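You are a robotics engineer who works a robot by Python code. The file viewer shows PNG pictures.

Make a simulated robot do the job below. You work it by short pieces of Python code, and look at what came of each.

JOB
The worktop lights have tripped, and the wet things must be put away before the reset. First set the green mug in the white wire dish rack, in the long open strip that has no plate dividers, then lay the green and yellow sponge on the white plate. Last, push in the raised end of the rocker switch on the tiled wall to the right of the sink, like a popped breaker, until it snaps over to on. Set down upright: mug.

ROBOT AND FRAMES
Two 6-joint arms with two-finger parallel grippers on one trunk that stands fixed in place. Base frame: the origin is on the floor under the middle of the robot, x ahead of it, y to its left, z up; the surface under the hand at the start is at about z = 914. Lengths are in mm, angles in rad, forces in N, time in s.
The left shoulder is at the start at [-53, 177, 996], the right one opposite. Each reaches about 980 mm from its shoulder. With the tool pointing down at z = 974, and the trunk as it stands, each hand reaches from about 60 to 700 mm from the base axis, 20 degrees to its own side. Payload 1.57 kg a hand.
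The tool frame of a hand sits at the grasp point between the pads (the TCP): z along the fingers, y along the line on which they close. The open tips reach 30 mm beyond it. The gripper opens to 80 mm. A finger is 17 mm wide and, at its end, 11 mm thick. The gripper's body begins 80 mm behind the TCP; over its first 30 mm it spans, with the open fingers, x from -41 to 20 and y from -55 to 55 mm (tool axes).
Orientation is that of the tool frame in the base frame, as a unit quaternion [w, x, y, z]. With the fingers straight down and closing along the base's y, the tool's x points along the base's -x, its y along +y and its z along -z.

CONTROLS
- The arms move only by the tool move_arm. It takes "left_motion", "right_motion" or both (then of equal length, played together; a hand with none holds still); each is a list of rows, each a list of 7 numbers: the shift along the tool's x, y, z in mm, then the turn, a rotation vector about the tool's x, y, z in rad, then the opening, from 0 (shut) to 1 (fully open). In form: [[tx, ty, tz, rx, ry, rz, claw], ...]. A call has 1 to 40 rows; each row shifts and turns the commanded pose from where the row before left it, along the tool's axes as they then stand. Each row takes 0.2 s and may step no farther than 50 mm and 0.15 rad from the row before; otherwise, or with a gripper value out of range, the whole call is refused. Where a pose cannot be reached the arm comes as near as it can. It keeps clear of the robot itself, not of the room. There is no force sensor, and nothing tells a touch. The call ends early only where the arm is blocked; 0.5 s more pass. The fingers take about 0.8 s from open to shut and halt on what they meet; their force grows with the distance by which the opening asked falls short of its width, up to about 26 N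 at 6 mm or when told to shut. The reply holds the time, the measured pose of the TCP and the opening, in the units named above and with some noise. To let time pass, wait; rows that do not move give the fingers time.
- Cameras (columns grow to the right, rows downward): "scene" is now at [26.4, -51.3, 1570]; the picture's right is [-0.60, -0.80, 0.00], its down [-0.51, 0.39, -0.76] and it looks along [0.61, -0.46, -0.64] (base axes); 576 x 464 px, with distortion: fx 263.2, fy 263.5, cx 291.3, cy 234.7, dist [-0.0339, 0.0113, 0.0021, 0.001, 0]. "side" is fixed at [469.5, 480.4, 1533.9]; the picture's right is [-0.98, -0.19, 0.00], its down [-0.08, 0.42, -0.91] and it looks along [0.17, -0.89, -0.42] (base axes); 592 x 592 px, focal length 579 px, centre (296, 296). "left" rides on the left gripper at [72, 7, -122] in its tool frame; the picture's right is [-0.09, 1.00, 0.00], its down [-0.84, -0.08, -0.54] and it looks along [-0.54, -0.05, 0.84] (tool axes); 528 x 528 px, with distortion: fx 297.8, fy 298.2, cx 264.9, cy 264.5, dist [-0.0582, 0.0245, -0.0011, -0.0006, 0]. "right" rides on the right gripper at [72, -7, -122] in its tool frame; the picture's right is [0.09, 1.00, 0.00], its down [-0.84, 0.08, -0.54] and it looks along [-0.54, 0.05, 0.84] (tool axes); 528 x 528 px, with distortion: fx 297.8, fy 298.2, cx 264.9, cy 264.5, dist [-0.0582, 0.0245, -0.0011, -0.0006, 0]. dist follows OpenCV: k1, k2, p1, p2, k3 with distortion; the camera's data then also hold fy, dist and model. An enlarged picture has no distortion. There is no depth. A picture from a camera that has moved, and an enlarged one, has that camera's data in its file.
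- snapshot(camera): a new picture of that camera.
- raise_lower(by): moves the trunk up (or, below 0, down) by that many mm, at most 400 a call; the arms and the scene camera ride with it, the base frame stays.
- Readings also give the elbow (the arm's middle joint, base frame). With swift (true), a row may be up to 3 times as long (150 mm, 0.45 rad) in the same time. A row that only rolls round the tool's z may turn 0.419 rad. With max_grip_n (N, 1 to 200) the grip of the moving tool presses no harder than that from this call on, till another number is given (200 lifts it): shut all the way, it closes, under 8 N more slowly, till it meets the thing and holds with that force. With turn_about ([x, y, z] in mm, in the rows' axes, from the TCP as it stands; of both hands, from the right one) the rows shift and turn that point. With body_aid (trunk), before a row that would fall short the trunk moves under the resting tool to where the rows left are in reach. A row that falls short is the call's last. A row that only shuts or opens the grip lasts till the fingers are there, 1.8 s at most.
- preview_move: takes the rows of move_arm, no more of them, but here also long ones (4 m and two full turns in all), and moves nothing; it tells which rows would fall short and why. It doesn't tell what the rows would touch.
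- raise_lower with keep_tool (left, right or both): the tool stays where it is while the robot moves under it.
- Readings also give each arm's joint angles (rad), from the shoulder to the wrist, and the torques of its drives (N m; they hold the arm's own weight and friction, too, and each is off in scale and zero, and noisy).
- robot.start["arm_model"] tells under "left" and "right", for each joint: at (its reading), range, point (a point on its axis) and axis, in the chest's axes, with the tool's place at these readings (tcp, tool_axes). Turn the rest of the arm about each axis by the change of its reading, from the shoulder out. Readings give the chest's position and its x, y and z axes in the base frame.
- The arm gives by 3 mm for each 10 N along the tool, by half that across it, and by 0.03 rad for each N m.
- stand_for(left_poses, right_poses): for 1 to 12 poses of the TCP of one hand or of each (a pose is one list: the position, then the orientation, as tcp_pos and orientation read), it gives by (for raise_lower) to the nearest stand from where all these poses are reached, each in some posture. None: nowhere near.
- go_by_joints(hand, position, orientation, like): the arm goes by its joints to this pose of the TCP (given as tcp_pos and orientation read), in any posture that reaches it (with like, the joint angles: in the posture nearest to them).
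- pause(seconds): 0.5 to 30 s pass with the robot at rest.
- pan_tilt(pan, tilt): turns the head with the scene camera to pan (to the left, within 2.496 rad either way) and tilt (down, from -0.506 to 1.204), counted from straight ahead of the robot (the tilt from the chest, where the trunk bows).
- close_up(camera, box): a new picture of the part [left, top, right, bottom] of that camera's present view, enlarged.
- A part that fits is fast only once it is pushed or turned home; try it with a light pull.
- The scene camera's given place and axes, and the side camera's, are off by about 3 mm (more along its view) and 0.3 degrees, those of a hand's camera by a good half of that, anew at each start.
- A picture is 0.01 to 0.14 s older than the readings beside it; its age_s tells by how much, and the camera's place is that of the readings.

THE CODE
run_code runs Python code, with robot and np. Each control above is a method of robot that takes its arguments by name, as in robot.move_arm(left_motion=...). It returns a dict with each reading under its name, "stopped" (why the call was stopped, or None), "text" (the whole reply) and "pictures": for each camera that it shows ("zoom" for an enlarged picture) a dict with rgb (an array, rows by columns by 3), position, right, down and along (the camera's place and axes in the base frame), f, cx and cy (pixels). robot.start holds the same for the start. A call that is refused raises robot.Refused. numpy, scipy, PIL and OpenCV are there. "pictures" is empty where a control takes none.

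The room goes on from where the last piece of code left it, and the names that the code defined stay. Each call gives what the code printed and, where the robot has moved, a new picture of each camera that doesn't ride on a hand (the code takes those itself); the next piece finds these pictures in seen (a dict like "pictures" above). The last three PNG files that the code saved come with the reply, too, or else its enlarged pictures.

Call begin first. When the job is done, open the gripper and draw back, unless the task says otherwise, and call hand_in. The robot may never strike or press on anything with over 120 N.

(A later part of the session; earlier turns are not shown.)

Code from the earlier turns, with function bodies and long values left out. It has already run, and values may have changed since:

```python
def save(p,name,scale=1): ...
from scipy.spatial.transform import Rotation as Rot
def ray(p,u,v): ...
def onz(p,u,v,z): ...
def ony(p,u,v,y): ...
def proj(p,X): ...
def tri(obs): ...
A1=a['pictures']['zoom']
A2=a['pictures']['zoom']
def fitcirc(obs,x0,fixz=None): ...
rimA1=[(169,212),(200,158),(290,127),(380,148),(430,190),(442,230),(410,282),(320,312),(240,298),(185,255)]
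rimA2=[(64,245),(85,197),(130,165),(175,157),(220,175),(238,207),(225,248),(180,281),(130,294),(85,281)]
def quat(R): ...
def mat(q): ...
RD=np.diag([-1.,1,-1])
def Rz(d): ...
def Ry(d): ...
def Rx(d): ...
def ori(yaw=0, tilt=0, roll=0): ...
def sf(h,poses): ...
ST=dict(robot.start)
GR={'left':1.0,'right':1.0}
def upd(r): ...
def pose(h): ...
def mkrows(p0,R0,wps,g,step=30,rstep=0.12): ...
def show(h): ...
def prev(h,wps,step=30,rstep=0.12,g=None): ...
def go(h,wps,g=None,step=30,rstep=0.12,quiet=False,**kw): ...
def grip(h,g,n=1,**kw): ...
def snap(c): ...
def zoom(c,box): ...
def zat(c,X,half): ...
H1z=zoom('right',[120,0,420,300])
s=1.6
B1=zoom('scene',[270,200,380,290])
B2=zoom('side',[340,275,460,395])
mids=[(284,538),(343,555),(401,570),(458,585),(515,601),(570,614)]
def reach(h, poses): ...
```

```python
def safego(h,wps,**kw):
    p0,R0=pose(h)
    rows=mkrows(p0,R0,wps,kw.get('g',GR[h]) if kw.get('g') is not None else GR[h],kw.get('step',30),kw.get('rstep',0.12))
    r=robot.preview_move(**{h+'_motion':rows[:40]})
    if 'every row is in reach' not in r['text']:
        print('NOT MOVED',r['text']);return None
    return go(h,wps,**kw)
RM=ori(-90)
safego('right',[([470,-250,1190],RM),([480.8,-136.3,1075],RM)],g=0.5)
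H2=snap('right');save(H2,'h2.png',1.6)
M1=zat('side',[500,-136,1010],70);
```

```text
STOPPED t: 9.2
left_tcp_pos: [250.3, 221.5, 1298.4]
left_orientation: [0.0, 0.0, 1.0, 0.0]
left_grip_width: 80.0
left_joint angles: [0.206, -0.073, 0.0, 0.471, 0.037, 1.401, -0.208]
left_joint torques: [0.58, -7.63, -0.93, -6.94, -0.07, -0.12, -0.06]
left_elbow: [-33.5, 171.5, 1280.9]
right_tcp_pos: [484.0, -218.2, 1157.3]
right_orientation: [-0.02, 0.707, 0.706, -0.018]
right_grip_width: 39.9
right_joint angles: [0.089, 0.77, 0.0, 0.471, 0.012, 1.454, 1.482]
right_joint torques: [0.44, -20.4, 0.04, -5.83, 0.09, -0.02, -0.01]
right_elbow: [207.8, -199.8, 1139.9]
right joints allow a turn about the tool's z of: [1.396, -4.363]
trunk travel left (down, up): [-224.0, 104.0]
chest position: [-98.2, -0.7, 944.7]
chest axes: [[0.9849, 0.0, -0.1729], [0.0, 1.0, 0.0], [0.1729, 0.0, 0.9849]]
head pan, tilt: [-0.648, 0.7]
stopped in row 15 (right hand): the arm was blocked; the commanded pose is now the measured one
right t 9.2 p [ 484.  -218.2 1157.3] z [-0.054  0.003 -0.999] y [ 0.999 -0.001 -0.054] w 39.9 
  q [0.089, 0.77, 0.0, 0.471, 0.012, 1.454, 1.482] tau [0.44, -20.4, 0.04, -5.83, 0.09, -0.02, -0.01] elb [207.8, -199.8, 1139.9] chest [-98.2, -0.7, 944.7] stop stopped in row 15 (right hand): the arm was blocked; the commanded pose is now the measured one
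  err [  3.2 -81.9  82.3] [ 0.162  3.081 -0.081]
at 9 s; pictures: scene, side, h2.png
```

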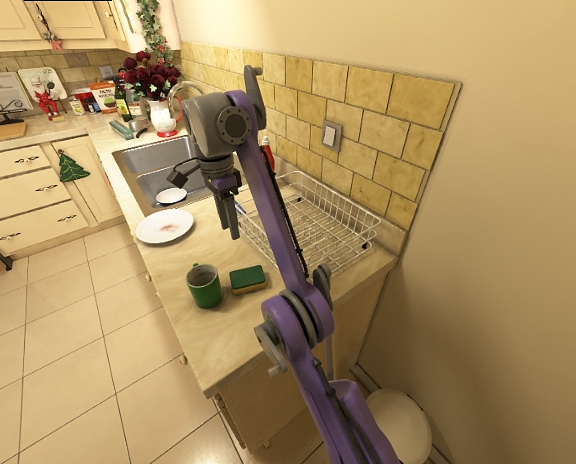

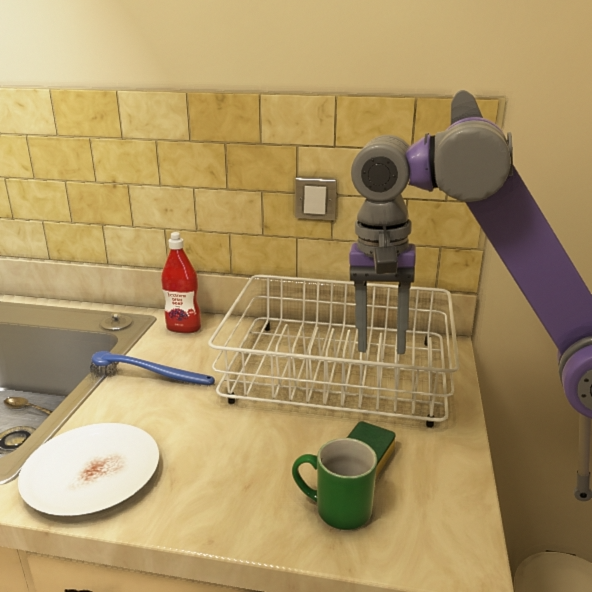

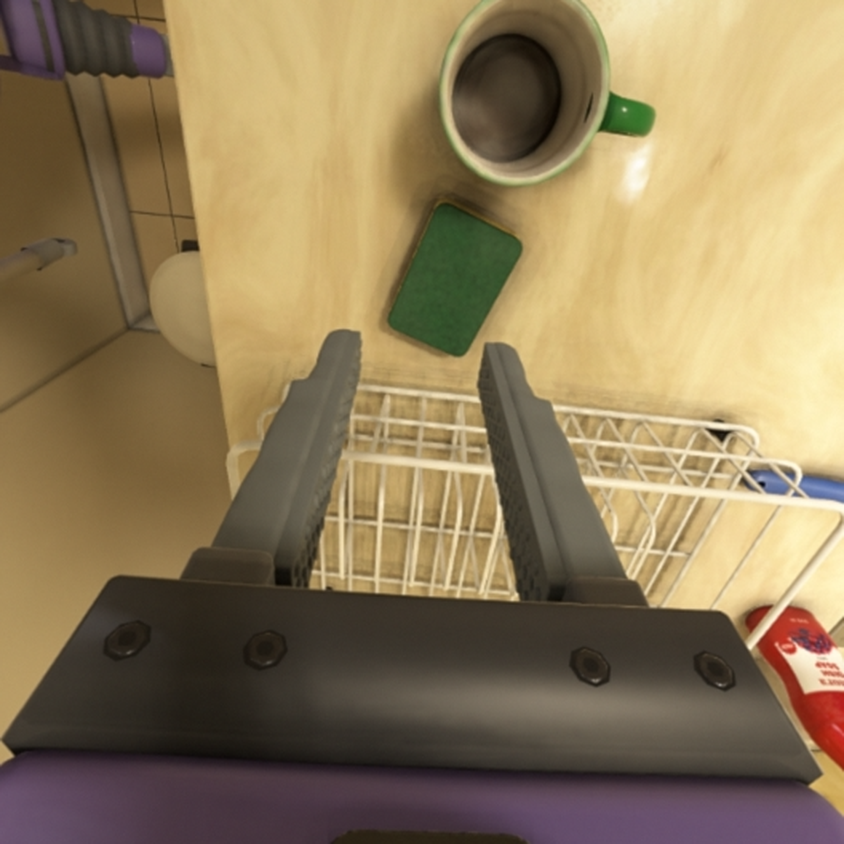

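```python
def ik(h,p,R,chest=None,axes=None):
    c=np.array(ST['chest position'] if chest is None else chest,float);A=np.array(ST['chest axes'] if axes is None else axes,float)
    W=np.array(p,float)-219*R[:,2]
    w=A@(W-c)-np.array([30,176.6 if h=='left' else -176.6,0])
    az=np.arctan2(w[1],w[0]);r=np.hypot(w[0],w[1])-100;d=np.hypot(r,w[2])
    L1,L2=343.2,316.8
    if d>=L1+L2: return dict(d=round(d),q2=None)
    a=np.arctan2(r,w[2])
    q2=a-np.arccos((L1*L1+d*d-L2*L2)/(2*L1*d));q4=a+np.arccos((L2*L2+d*d-L1*L1)/(2*L2*d))
    zt=A@R[:,2];q6=np.arccos(np.clip(zt@np.array([np.cos(az),np.sin(az),0]),-1,1))
    return dict(d=round(d),az=round(az,3),q2=round(q2,3),q4=round(q4,3),q6=round(q6,3))
print(ik('left',*pose('left')),ik('right',*pose('right')))
r=upd(robot.raise_lower(by=54));print(r['text'])
print(ik('right',[470,-200,1180],RM))
```

```text
{'d': 636, 'az': np.float64(0.21), 'q2': np.float64(-0.074), 'q4': np.float64(0.473), 'q6': np.float64(1.401)} {'d': 651, 'az': np.float64(-0.086), 'q2': np.float64(0.472), 'q4': np.float64(0.795), 'q6': np.float64(1.451)}
t: 10.4
left_tcp_pos: [246.8, 222.0, 1350.7]
left_orientation: [0.001, 0.0, 1.0, 0.0]
left_grip_width: 80.0
left_joint angles: [0.199, -0.113, 0.0, 0.538, 0.028, 1.435, -0.202]
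left_joint torques: [1.15, -5.38, -0.87, -6.96, -0.06, -0.28, 0.01]
left_elbow: [-40.7, 169.1, 1336.3]
right_tcp_pos: [490.5, -218.6, 1235.3]
right_orientation: [-0.009, 0.707, 0.707, -0.011]
right_grip_width: 39.9
right_joint angles: [0.087, 0.742, 0.0, 0.504, 0.009, 1.461, 1.484]
right_joint torques: [0.54, -18.63, 0.04, -4.99, 0.15, -0.22, 0.0]
right_elbow: [211.5, -198.2, 1215.2]
trunk travel left (down, up): [-278.0, 50.0]
chest position: [-84.3, -1.2, 999.3]
chest axes: [[0.9904, 0.0, -0.138], [0.0, 1.0, -0.0001], [0.138, 0.0001, 0.9904]]
head pan, tilt: [-0.648, 0.7]
{'d': 597, 'az': np.float64(-0.048), 'q2': np.float64(0.233), 'q4': np.float64(1.119), 'q6': np.float64(1.433)}
at 10 s; pictures: scene, side
```

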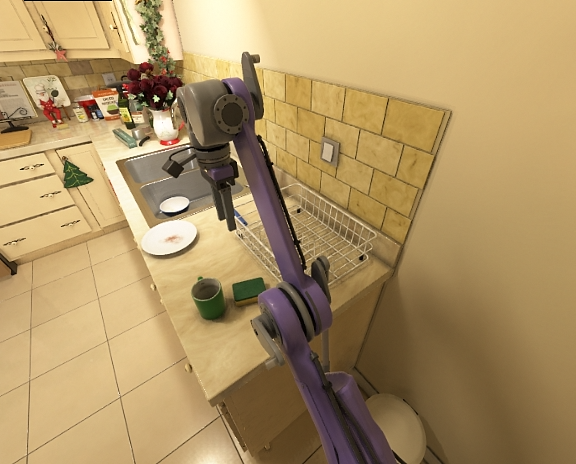

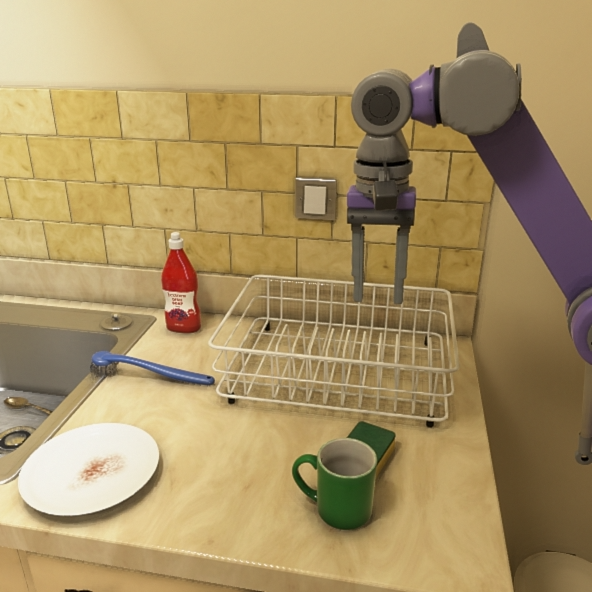

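```python
r=upd(robot.go_by_joints(hand='right',position=[470,-200,1180],orientation=quat(RM),like=[0.048,0.233,0,1.119,0,1.433,1.52]));print(r['text'])
print(ik('left',[250,240,1200],RD))
safego('left',[([250,240,1200],RD)])
```

```text
t: 12.5
left_tcp_pos: [250.1, 222.0, 1351.0]
left_orientation: [0.0, 0.0, 1.0, 0.0]
left_grip_width: 80.0
left_joint angles: [0.202, -0.073, 0.0, 0.485, 0.03, 1.428, -0.204]
left_joint torques: [0.82, -6.84, -1.09, -7.16, -0.12, -0.15, -0.03]
left_elbow: [-34.4, 171.9, 1331.3]
right_tcp_pos: [495.6, -205.5, 1209.3]
right_orientation: [-0.016, 0.707, 0.707, -0.017]
right_grip_width: 39.9
right_joint angles: [0.059, 0.813, 0.0, 0.469, 0.005, 1.473, 1.511]
right_joint torques: [0.46, -20.41, 0.43, -5.59, 0.09, -0.09, 0.01]
right_elbow: [223.3, -190.0, 1183.9]
trunk travel left (down, up): [-271.0, 57.0]
chest position: [-85.3, -0.3, 991.6]
chest axes: [[0.9894, 0.0, -0.1455], [0.0, 1.0, 0.0], [0.1455, 0.0, 0.9894]]
head pan, tilt: [-0.648, 0.7]
{'d': 494, 'az': np.float64(0.26), 'q2': np.float64(-0.386), 'q4': np.float64(1.064), 'q6': np.float64(1.43)}
left t 14.2 p [ 248.6  238.6 1199.1] z [ 0.  0. -1.] y [0. 1. 0.] w 80.0 
  q [0.253, -0.389, 0.0, 1.063, 0.037, 1.429, -0.255] tau [0.74, -4.09, -1.26, -10.31, -0.18, -0.17, 0.0] elb [-134.4, 146.9, 1318.5] chest [-85.2, -0.3, 991.6] stop None
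  err [-1.4 -1.4 -0.9] [0. 0. 0.]
at 14 s; pictures: scene, side
```

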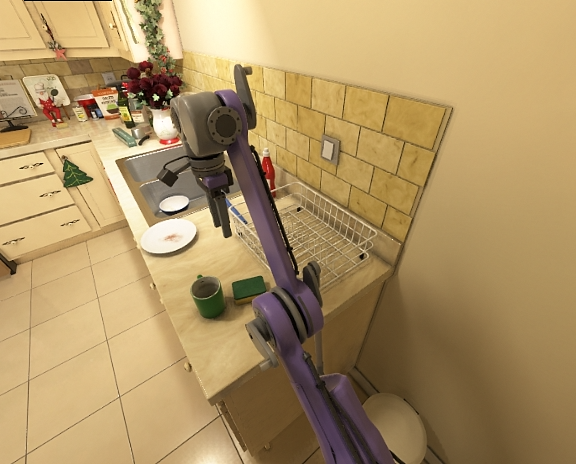

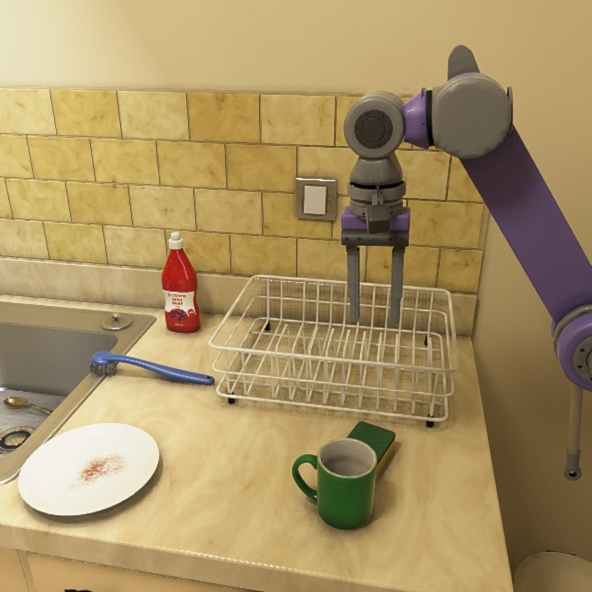

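```python
def fkw(h,az,q2,q4):
    c=np.array(ST['chest position'],float);A=np.array(ST['chest axes'],float)
    r=343.2*np.sin(q2)+316.8*np.sin(q4)+100;z=343.2*np.cos(q2)+316.8*np.cos(q4)
    return c+A.T@(np.array([30+r*np.cos(az),(176.6 if h=='left' else -176.6)+r*np.sin(az),z]))
show('right')
p,R=pose('right');print(fkw('right',-0.059,0.813,0.469)+219*R[:,2],p)
wp=[(fkw('right',-0.06,q2,q4)+219*RM[:,2],RM) for q2,q4 in [(0.75,0.51),(0.65,0.51),(0.55,0.51),(0.45,0.51),(0.35,0.51),(0.25,0.51),(0.15,0.52),(0.1,0.56),(0.05,0.62)]]
print([w[0].round() for w in wp])
prev('right',wp,step=20)
go('right',wp,step=20)
```

```text
right t 14.2 p [ 496.  -205.5 1209.2] z [-0.047 -0.001 -0.999] y [ 0.999 -0.    -0.047] w 39.9 
  q [0.059, 0.812, 0.0, 0.471, 0.005, 1.473, 1.511] tau [0.28, -19.77, 0.36, -5.88, 0.07, 0.05, 0.02] elb [223.8, -193.4, 1186.3] chest [-85.2, -0.3, 991.6] stop None
[ 496.112 -206.249 1209.824] [ 496.  -205.5 1209.2]
[array([ 504., -206., 1219.]), array([ 481., -205., 1245.]), array([ 456., -203., 1268.]), array([ 429., -201., 1289.]), array([ 399., -199., 1307.]), array([ 368., -197., 1321.]), array([ 339., -195., 1331.]), array([ 332., -195., 1328.]), array([ 329., -195., 1319.])]
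PREVIEW every row is in reach
right t 17.6 p [ 329.8 -194.9 1319.1] z [-0.003 -0.003 -1.   ] y [ 1.    -0.    -0.003] w 39.9 
  q [0.063, 0.058, 0.0, 0.616, 0.009, 1.429, 1.508] tau [0.69, -9.68, 0.25, -6.69, 0.11, -0.09, -0.01] elb [11.2, -177.5, 1324.4] chest [-85.6, -0.3, 991.4] stop None
  err [0.407 0.063 0.466] [-0.162  0.162 -0.   ]
at 18 s; pictures: scene, side
```

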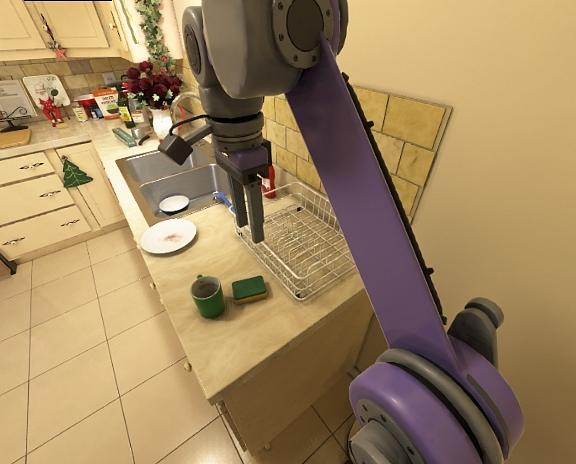

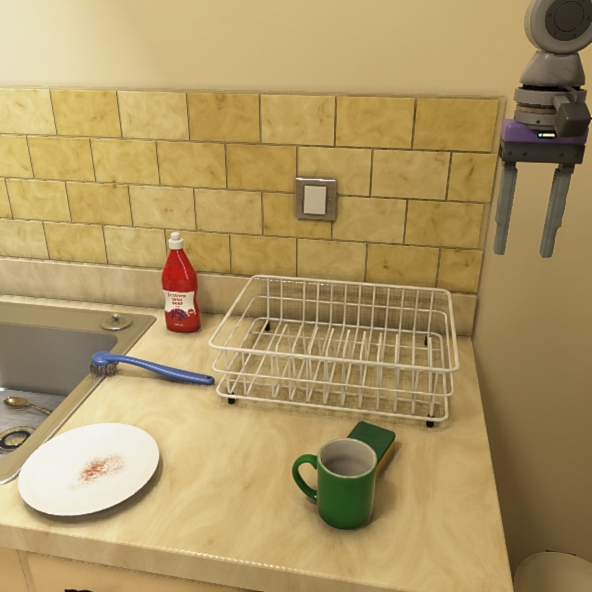

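```python
def chk(h,wps,dmax=646):
    p0,R0=pose(h);worst=0;ok=True
    for p1,R1 in wps:
        p1=np.array(p1,float);rv=Rot.from_matrix(R0.T@R1).as_rotvec()
        for t in np.linspace(0.1,1,10):
            k=ik(h,p0+(p1-p0)*t,R0@Rot.from_rotvec(rv*t).as_matrix())
            worst=max(worst,k['d'])
            if k['q2'] is None or k['d']>dmax or k['q4']<0.5 or k['q2']>1.43 or k['q6']>1.97: ok=False;bad=k
        p0,R0=p1,R1
    if not ok: print('CHK FAIL',bad)
    return ok
_safego=safego
def safego(h,wps,dmax=646,**kw):
    if not chk(h,wps,dmax): return None
    return _safego(h,wps,**kw)
safego('right',[([380,-170,1180],RM)])
r=upd(robot.raise_lower(by=50));print(r['text'])
safego('right',[([480.8,-136.3,1075],RM)])
for p in ([418,-567,1110],[418,-567,1150],[449,-567,1110],[449,-567,1150],[418,-567,1015]): print(p,ik('right',p,RM))
H2=snap('right');save(H2,'h2.png',1.6)
M1=zat('side',[500,-136,1020],70);save(M1,'m1.png')
```

```text
right t 19.1 p [ 379.5 -169.1 1177.7] z [ 0.     0.006 -1.   ] y [ 1.    -0.003 -0.   ] w 39.9 
  q [-0.016, -0.063, 0.0, 1.194, 0.002, 1.433, 1.587] tau [0.67, -10.91, 0.05, -9.2, 0.19, -0.18, -0.02] elb [-26.5, -174.2, 1338.7] chest [-82.8, -0.4, 1000.3] stop None
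  err [-0.5  0.9 -2.3] [ 0.324  0.    -0.162]
t: 20.3
left_tcp_pos: [248.4, 239.3, 1248.8]
left_orientation: [0.001, 0.0, 1.0, 0.0]
left_grip_width: 80.0
left_joint angles: [0.257, -0.431, 0.0, 1.161, 0.017, 1.504, -0.257]
left_joint torques: [0.29, -1.29, -0.95, -9.98, -0.02, -0.15, -0.02]
left_elbow: [-137.1, 139.0, 1370.7]
right_tcp_pos: [378.7, -170.2, 1228.4]
right_orientation: [-0.002, 0.707, 0.707, 0.003]
right_grip_width: 39.9
right_joint angles: [-0.014, -0.105, 0.0, 1.3, 0.003, 1.503, 1.587]
right_joint torques: [0.23, -8.06, 0.31, -8.62, 0.08, -0.13, -0.01]
right_elbow: [-32.1, -180.3, 1391.0]
trunk travel left (down, up): [-328.0, 0.0]
chest position: [-49.1, -0.7, 1049.4]
chest axes: [[0.9977, 0.0, -0.0674], [0.0, 1.0, 0.0], [0.0674, 0.0, 0.9977]]
head pan, tilt: [-0.648, 0.7]
right t 22.3 p [ 482.5 -135.8 1074.4] z [-0.004 -0.004 -1.   ] y [ 1.    -0.    -0.004] w 39.9 
  q [-0.086, 0.218, 0.0, 1.744, -0.009, 1.508, 1.658] tau [0.29, -14.55, 0.19, -9.06, 0.17, -0.17, -0.04] elb [79.5, -171.4, 1378.7] chest [-48.7, -0.7, 1049.4] stop None
  err [ 1.7  0.5 -0.6] [-0.243  0.243 -0.   ]
[418, -567, 1110] {'d': 564, 'az': np.float64(-0.752), 'q2': np.float64(0.464), 'q4': np.float64(1.559), 'q6': np.float64(1.521)}
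[418, -567, 1150] {'d': 585, 'az': np.float64(-0.755), 'q2': np.float64(0.468), 'q4': np.float64(1.431), 'q6': np.float64(1.521)}
[449, -567, 1110] {'d': 584, 'az': np.float64(-0.716), 'q2': np.float64(0.543), 'q4': np.float64(1.511), 'q6': np.float64(1.52)}
[449, -567, 1150] {'d': 605, 'az': np.float64(-0.719), 'q2': np.float64(0.554), 'q4': np.float64(1.378), 'q6': np.float64(1.52)}
[418, -567, 1015] {'d': 522, 'az': np.float64(-0.744), 'q2': np.float64(0.516), 'q4': np.float64(1.835), 'q6': np.float64(1.521)}
at 22 s; pictures: scene, side, h2.png, m1.png
```

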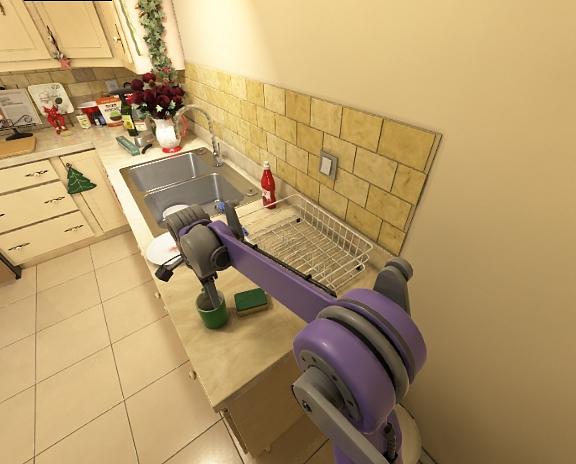

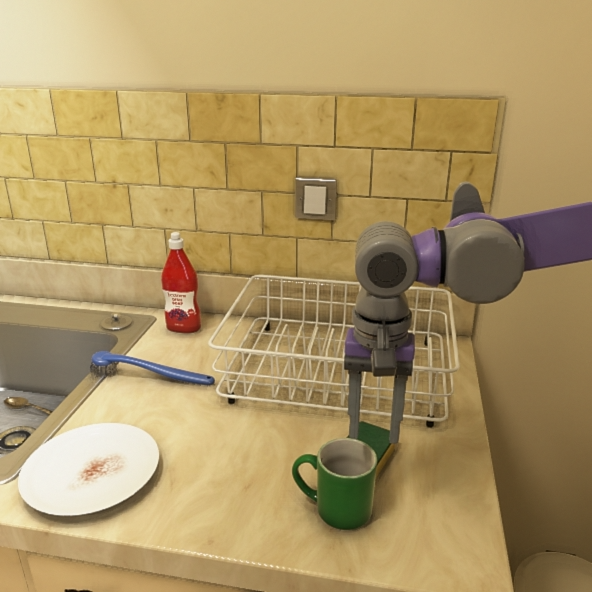

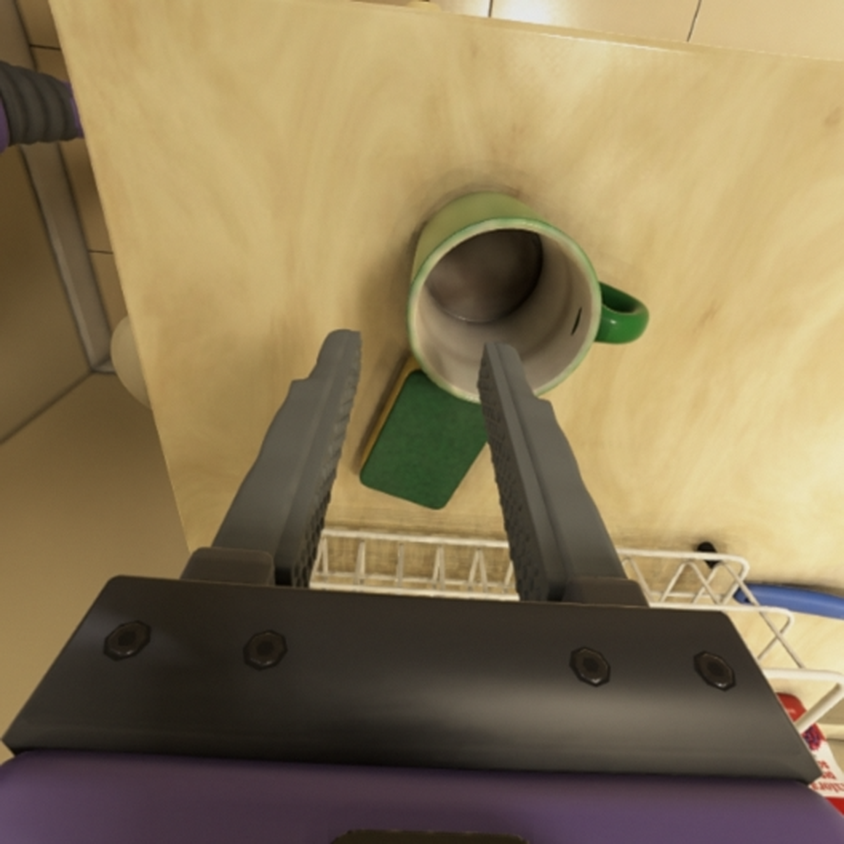

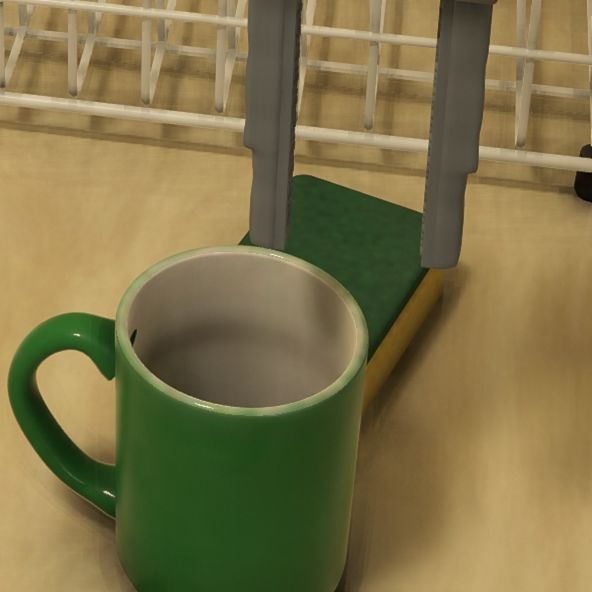

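```python
rimH=[(407,310),(418,268),(455,232),(510,218),(565,235),(596,272),(602,310),(590,352),(555,387),(470,402),(435,385),(413,352)]
rimH=[(u/1.6,v/1.6) for u,v in rimH]
print(fitcirc([(H2,rimH)],[518,-136,1006,40],1006))
print(fitcirc([(H2,rimH),(A1,rimA1),(A2,rimA2)],[518,-136,1006,40]))
print('handle',onz(H2,647/1.6,320/1.6,988))
print('sponge',[onz(H2,u/1.6,v/1.6,942) for u,v in [(357,478),(443,512),(418,365)]])
p,R=pose('right')
print(proj(M1,[p+R@np.array([8.5,y,30]) for y in (20,31,-20,-31)]))
```

```text
(array([ 516.751, -132.368, 1014.896,   41.199]), np.float64(0.4320136984039942))
(array([ 517.165, -133.978, 1007.662,   40.216]), np.float64(1.5992611343656626))
handle [ 586.839 -131.731  988.   ]
sponge [array([ 449.458, -276.949,  942.   ]), array([ 512.198, -303.041,  942.   ]), array([ 484.333, -187.201,  942.   ])]
[[292.401 254.333]
 [256.742 250.094]
 [423.597 269.931]
 [460.102 274.271]]
at 22 s; pictures: none, as the robot has not moved
```

```python
safego('right',[([479.8,-134,1040],RM),([479.8,-134,995],RM)],step=15)
M2=zat('side',[500,-136,990],70);save(M2,'m2.png')
H3=snap('right');save(H3,'h3.png',1.3)
```

```text
right t 23.9 p [ 480.3 -134.2  996.7] z [ 0.006 -0.003 -1.   ] y [ 1.    -0.001  0.006] w 39.9 
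  q [-0.087, 0.283, 0.0, 1.984, -0.009, 1.496, 1.66] tau [0.4, -15.16, 0.04, -8.16, 0.14, -0.01, -0.02] elb [98.7, -167.8, 1371.7] chest [-47.6, 0.4, 1049.6] stop None
  err [ 0.5 -0.2  1.7] [-0.162 -0.324 -0.081]
at 24 s; pictures: scene, side, m2.png, h3.png
```

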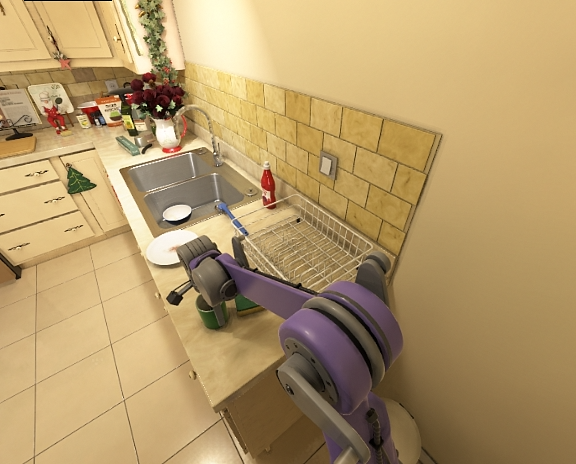

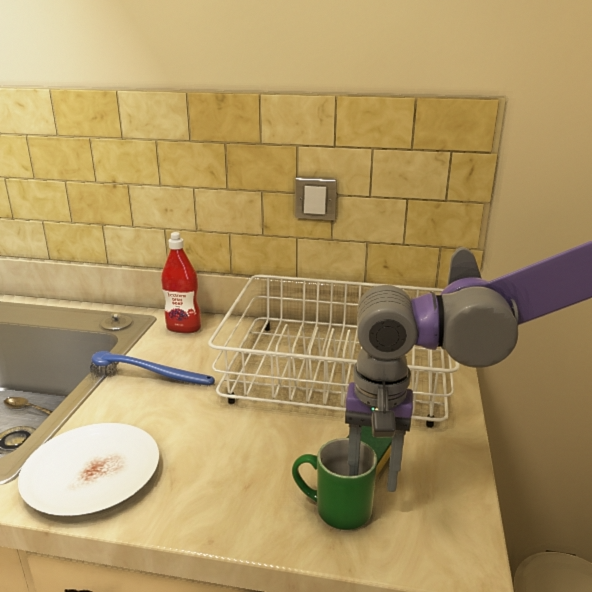

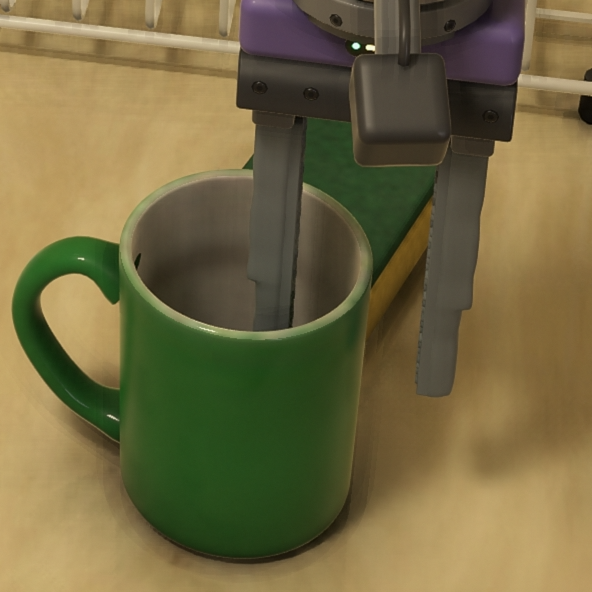

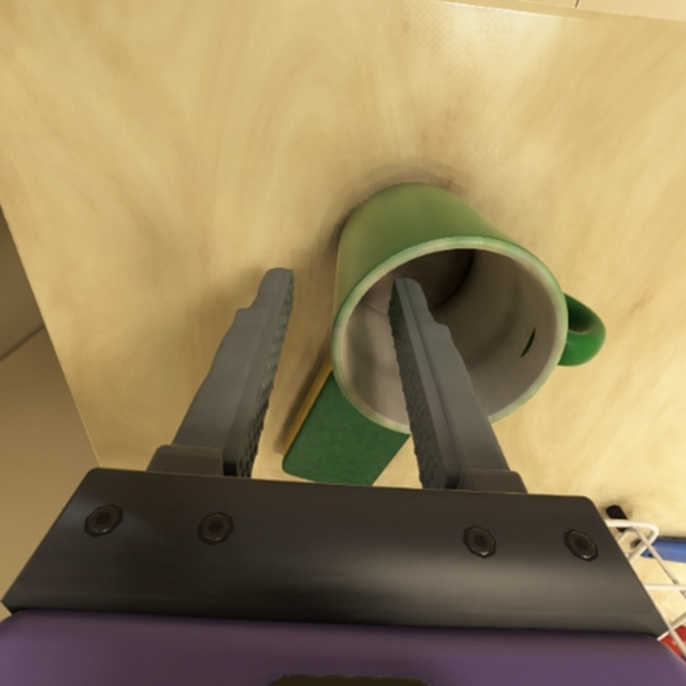

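```python
rimH3=[(332,345),(345,300),(385,262),(450,237),(510,245),(552,277),(568,320),(556,365),(520,405),(385,425),(345,392)]
rimH3=[(u/1.3,v/1.3) for u,v in rimH3]
print(fitcirc([(H3,rimH3)],[518,-136,1006,40],1006))
print(fitcirc([(H2,rimH),(H3,rimH3)],[518,-136,1006,40]))
grip('right',0.2)
grip('right',0.0,n=3)
H4=snap('right');save(H4,'h4.png',1.3)
pg,Rg=pose('right')
safego('right',[(pg+[0,0,25],RM)],step=8)
H5=snap('right');save(H5,'h5.png',1.3)
M3=zat('side',[500,-136,990],70);save(M3,'m3.png')
```

```text
(array([ 517.108, -135.346, 1004.331,   41.532]), np.float64(0.3086623199673122))
(array([ 515.181, -130.839, 1011.91 ,   39.62 ]), np.float64(0.7298755478499601))
right t 24.6 p [ 480.3 -134.   996.5] z [ 0.006 -0.003 -1.   ] y [ 1.    -0.001  0.006] w 16.3 
  q [-0.089, 0.283, 0.0, 1.984, -0.009, 1.496, 1.662] tau [0.13, -14.67, 0.05, -8.14, 0.1, -0.08, 0.04] elb [98.7, -167.8, 1371.7] chest [-47.7, 0.3, 1049.5] stop None
right t 25.6 p [ 479.2 -133.9  996.5] z [ 0.013 -0.001 -1.   ] y [1.    0.    0.013] w 5.4 
  q [-0.089, 0.279, 0.0, 1.984, -0.009, 1.491, 1.66] tau [0.95, -14.31, 0.2, -7.89, -0.11, 0.24, 0.07] elb [99.6, -168.9, 1372.0] chest [-47.8, 0.4, 1049.5] stop None
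right t 26.8 p [ 480.  -136.1 1020.7] z [-0.006  0.    -1.   ] y [ 1.     0.    -0.006] w 5.4 
  q [-0.086, 0.258, 0.0, 1.908, -0.009, 1.51, 1.656] tau [-0.36, -14.42, 0.3, -9.64, 0.04, -0.16, 0.07] elb [91.0, -168.3, 1372.1] chest [-47.6, 0.2, 1049.6] stop None
  err [ 0.8 -2.2 -0.8] [-0.     0.324 -0.   ]
at 27 s; pictures: scene, side, h4.png, h5.png, m3.png
```

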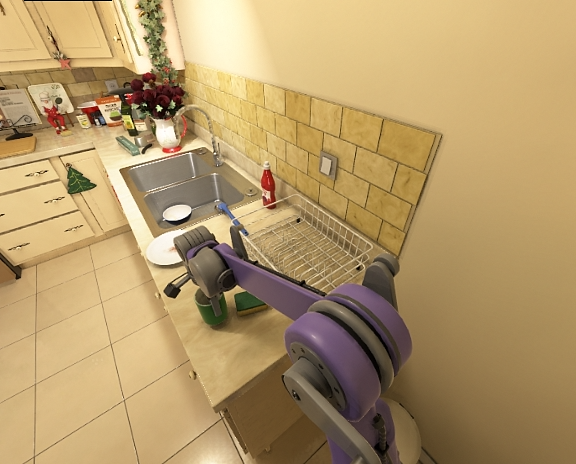

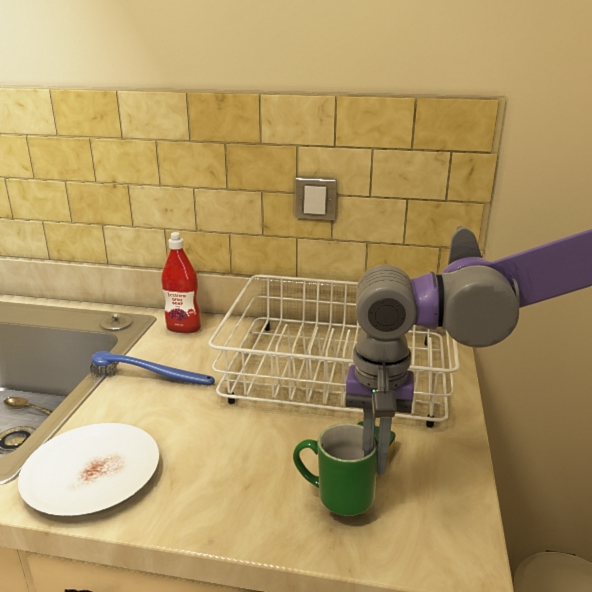

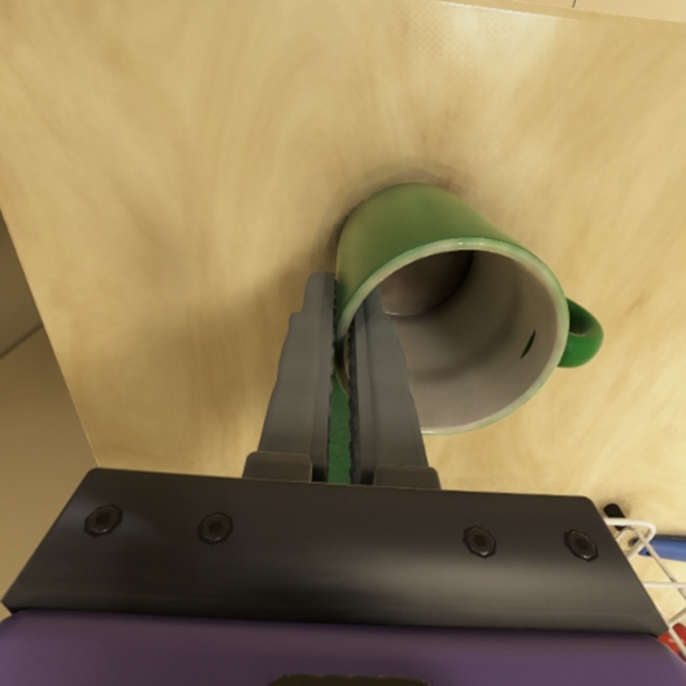

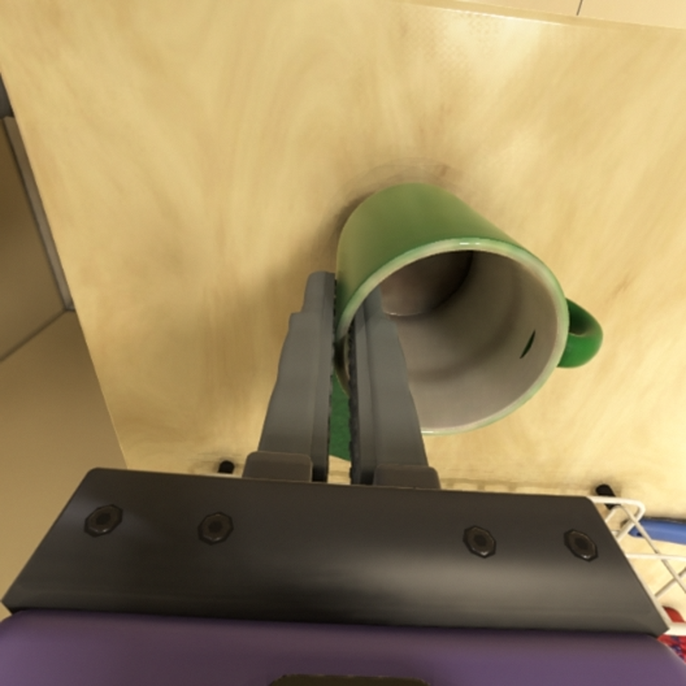

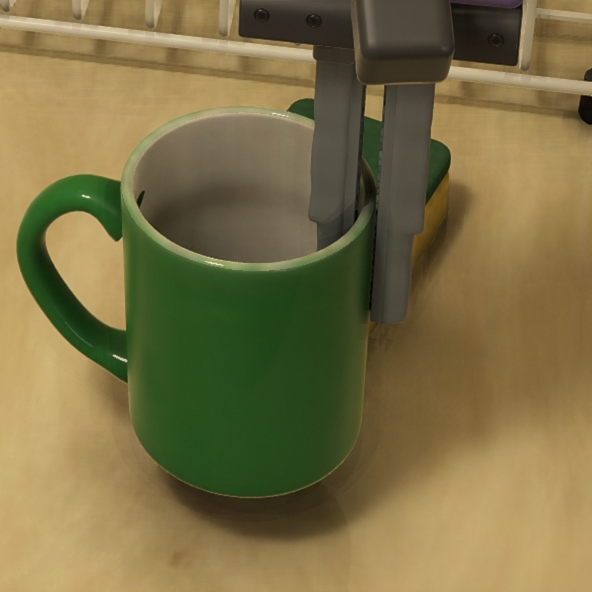

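```python
safego('right',[([475,-140,1160],Rg),([448.5,-567,1150],Rg)],step=25)
H6=snap('right');save(H6,'h6.png',1.3)
safego('right',[([448.5,-567,1060],Rg)],step=15)
H7=snap('right');save(H7,'h7.png',1.6)
M4=zat('side',[480,-567,1000],60);save(M4,'m4.png',1.3)
```

```text
right t 32.2 p [ 447.5 -564.4 1148.5] z [ 0.011  0.    -1.   ] y [1.    0.003 0.011] w 5.3 
  q [0.723, 0.538, 0.0, 1.393, 0.052, 1.511, 0.845] tau [0.78, -20.09, 0.15, -9.73, 0.1, -0.24, 0.07] elb [134.8, -295.3, 1330.5] chest [-47.6, 0.5, 1049.6] stop None
  err [-1.   2.6 -1.5] [0.08  0.081 0.163]
right t 33.8 p [ 448.7 -568.3 1061. ] z [ 0.01   0.001 -1.   ] y [1.    0.003 0.01 ] w 5.4 
  q [0.719, 0.548, 0.0, 1.662, 0.052, 1.511, 0.85] tau [1.71, -19.51, 0.24, -10.24, 0.23, -0.12, -0.02] elb [137.6, -294.5, 1330.0] chest [-47.5, 0.0, 1049.6] stop None
  err [ 0.2 -1.3  1. ] [0.161 0.162 0.163]
at 34 s; pictures: scene, side, h6.png, h7.png, m4.png
```

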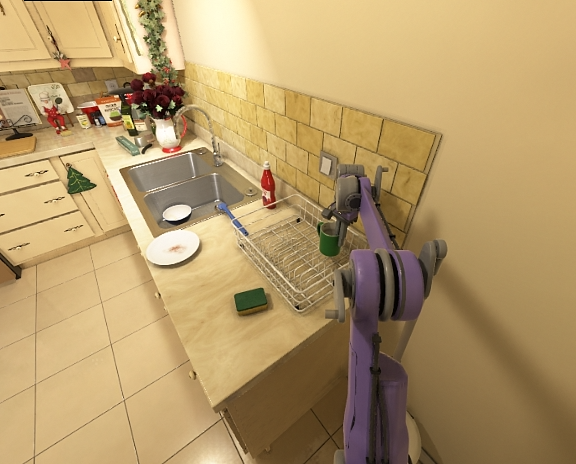

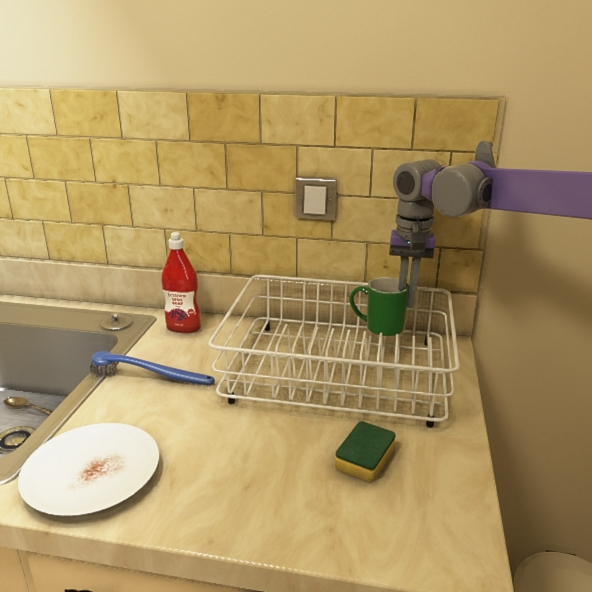

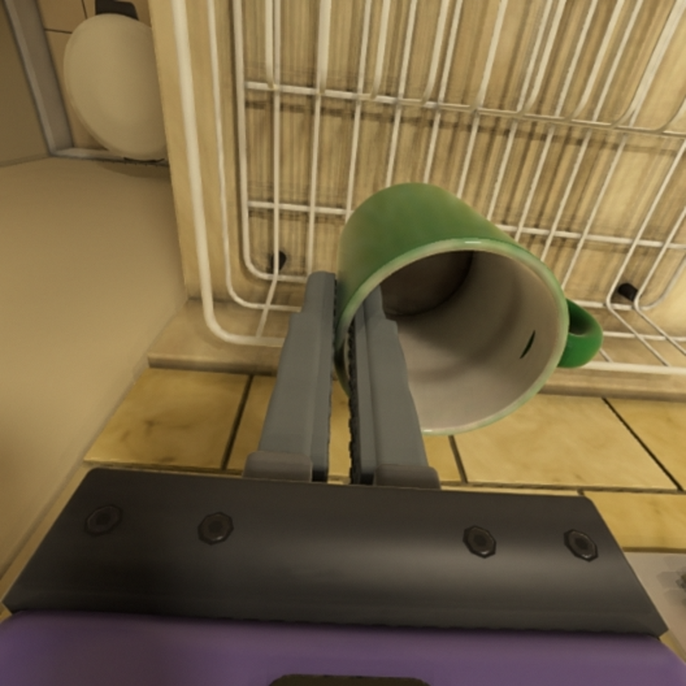

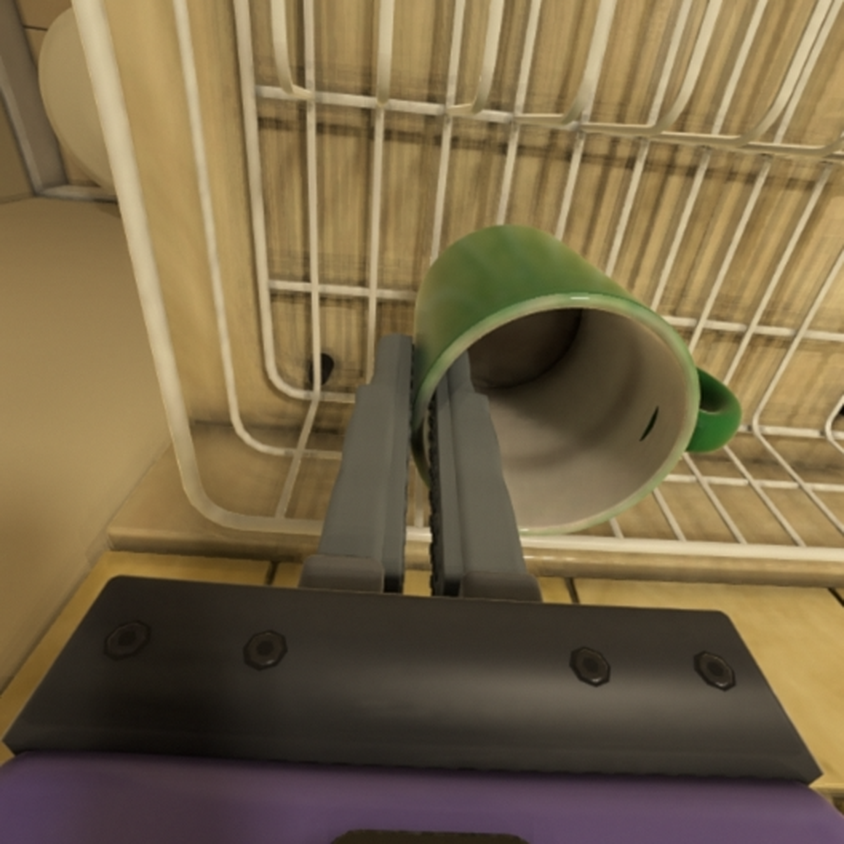

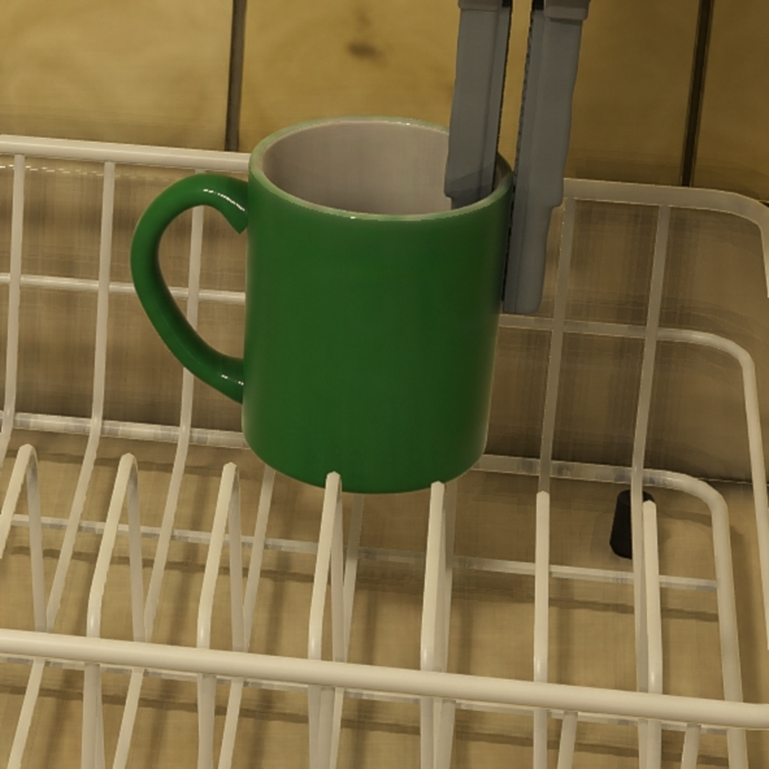

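```python
print([onz(H7,u/1.6,v/1.6,934).round(1) for u,v in [(313,200),(376,200),(441,200),(506,200),(568,200),(630,230),(315,288),(373,293)]])
def rel(h,d,n=1,g=None,quiet=False):
    p,R=pose(h);v=R.T@np.array(d,float)/n
    if g is not None: GR[h]=g
    r=upd(robot.move_arm(**{h+'_motion':[[*map(float,v),0,0,0,GR[h]]]*n}))
    if not quiet: print(np.array(ST[h+'_tcp_pos']),pose(h)[1][:,2],ST[h+'_joint torques'],ST[h+'_grip_width'],r['stopped'])
    return r
safego('right',[([448.5,-567,1029],Rg)],step=8)
for i in range(5):
    rel('right',[0,0,-2])
M5=zat('side',[480,-567,980],50);save(M5,'m5.png',1.3)
M6=zat('scene',[480,-567,960],35);save(M6,'m6.png',1.3)
```

```text
[array([ 394.2, -532.9,  934. ]), array([ 424.4, -530.3,  934. ]), array([ 455.6, -527.4,  934. ]), array([ 486.9, -524.4,  934. ]), array([ 517. , -521.4,  934. ]), array([ 551.8, -531.8,  934. ]), array([ 394.2, -576. ,  934. ]), array([ 424.7, -576.1,  934. ])]
right t 35.1 p [ 449.2 -567.  1028.8] z [ 0.014 -0.003 -1.   ] y [ 1.    -0.008  0.014] w 5.4 
  q [0.714, 0.562, 0.0, 1.758, 0.051, 1.506, 0.864] tau [0.59, -19.55, 0.4, -9.63, 0.28, -0.2, 0.08] elb [137.0, -299.2, 1328.2] chest [-47.5, 0.1, 1049.6] stop None
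  err [ 0.7  0.  -0.2] [-0.078 -0.081 -0.487]
[ 448.7 -566.4 1026.8] [ 0.014 -0.003 -1.   ] [1.3, -19.45, 0.1, -9.81, 0.15, -0.17, 0.01] 5.4 None
[ 449.2 -568.2 1024.4] [ 0.014 -0.003 -1.   ] [1.35, -19.46, 0.14, -9.85, 0.18, -0.17, 0.0] 5.4 None
[ 448.6 -566.8 1021.9] [ 0.014 -0.003 -1.   ] [1.47, -19.75, -0.15, -9.78, 0.18, -0.15, -0.01] 5.4 None
[ 448.7 -567.4 1021.1] [ 0.018 -0.004 -1.   ] [1.24, -19.52, 0.3, -8.6, 0.22, -0.2, -0.03] 5.4 None
[ 448.3 -567.3 1020.8] [ 0.024 -0.004 -1.   ] [1.08, -18.25, 0.13, -6.93, 0.04, 0.28, 0.05] 5.4 None
at 38 s; pictures: scene, side, m5.png, m6.png
```

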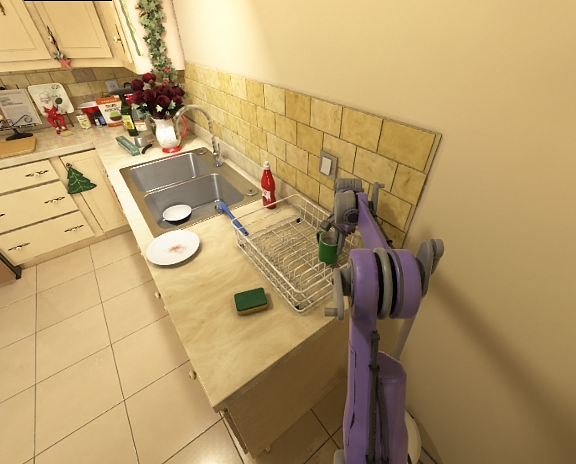

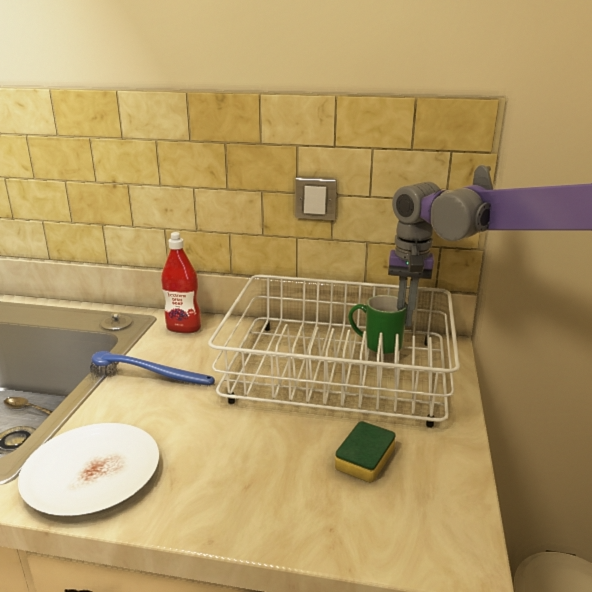

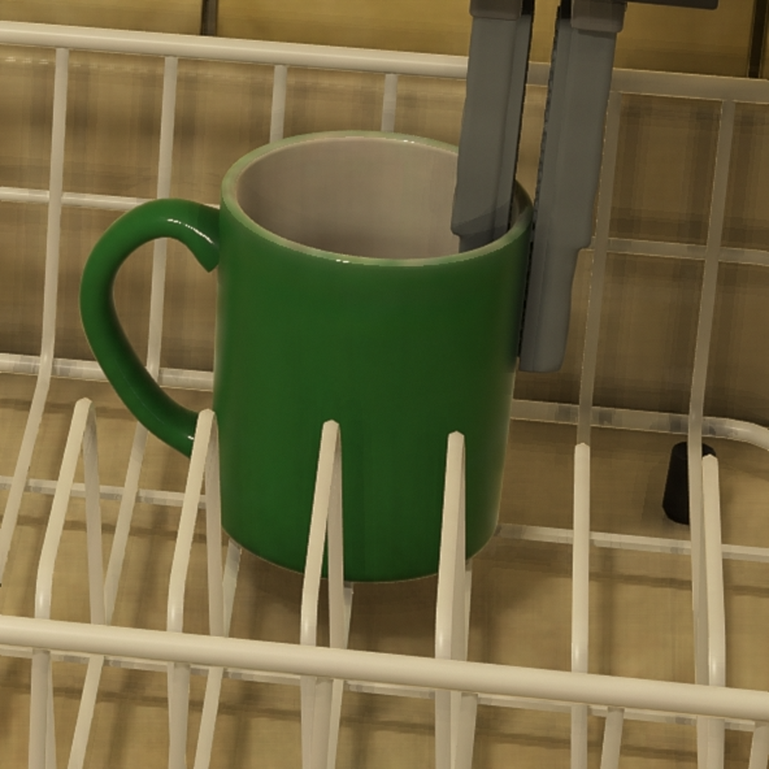

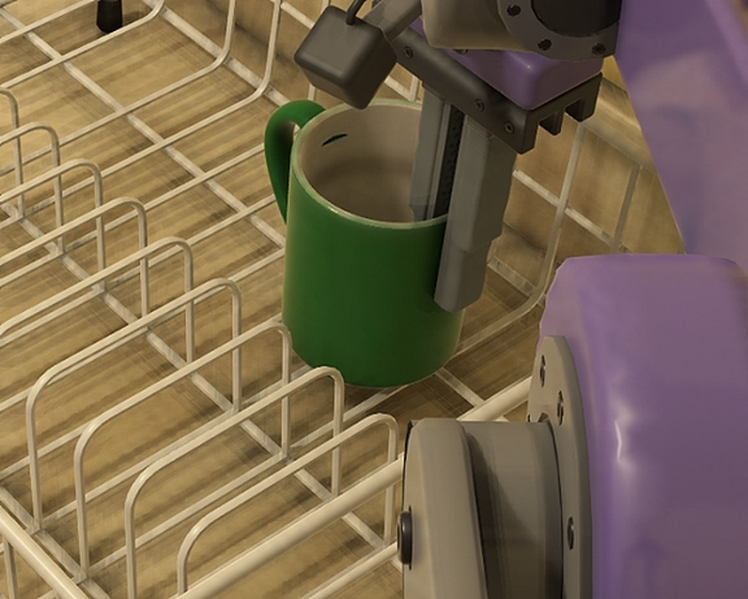

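```python
rel('right',[0,0,1])
grip('right',0.2);grip('right',0.4)
M7=zat('side',[480,-567,980],50);save(M7,'m7.png',1.0)
p,R=pose('right')
safego('right',[([p[0],p[1],1075],RM),([p[0],p[1],1130],RM)],step=15)
H8=snap('right');save(H8,'h8.png',1.6)
M8=zat('side',[480,-567,980],50);save(M8,'m8.png',1.0)
```

```text
[ 448.3 -567.4 1020.8] [ 0.021 -0.004 -1.   ] [0.93, -19.6, 0.24, -8.4, 0.0, 0.2, 0.01] 5.4 None
right t 39.2 p [ 448.1 -567.  1019. ] z [ 0.017 -0.    -1.   ] y [ 1.    -0.008  0.017] w 16.4 
  q [0.716, 0.572, 0.0, 1.778, 0.054, 1.508, 0.862] tau [0.7, -19.17, 0.18, -9.33, 0.08, 0.02, 0.03] elb [141.1, -299.9, 1327.7] chest [-47.7, 0.3, 1049.5] stop None
right t 39.8 p [ 448.2 -566.8 1019.1] z [ 0.016 -0.001 -1.   ] y [ 1.    -0.008  0.016] w 32.5 
  q [0.716, 0.572, 0.0, 1.778, 0.054, 1.508, 0.862] tau [1.2, -19.63, 0.03, -9.09, 0.11, -0.04, 0.01] elb [141.1, -299.9, 1327.7] chest [-47.7, 0.3, 1049.5] stop None
right t 41.9 p [ 450.3 -566.7 1129.4] z [ 0.003  0.    -1.   ] y [1.    0.    0.003] w 32.5 
  q [0.717, 0.546, 0.0, 1.442, 0.045, 1.517, 0.852] tau [1.18, -19.79, 0.27, -9.17, 0.09, -0.12, -0.01] elb [134.4, -294.4, 1331.3] chest [-47.6, 0.3, 1049.6] stop None
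  err [ 2.1  0.1 -0.6] [ 0.    -0.162 -0.   ]
at 42 s; pictures: scene, side, m7.png, h8.png, m8.png
```

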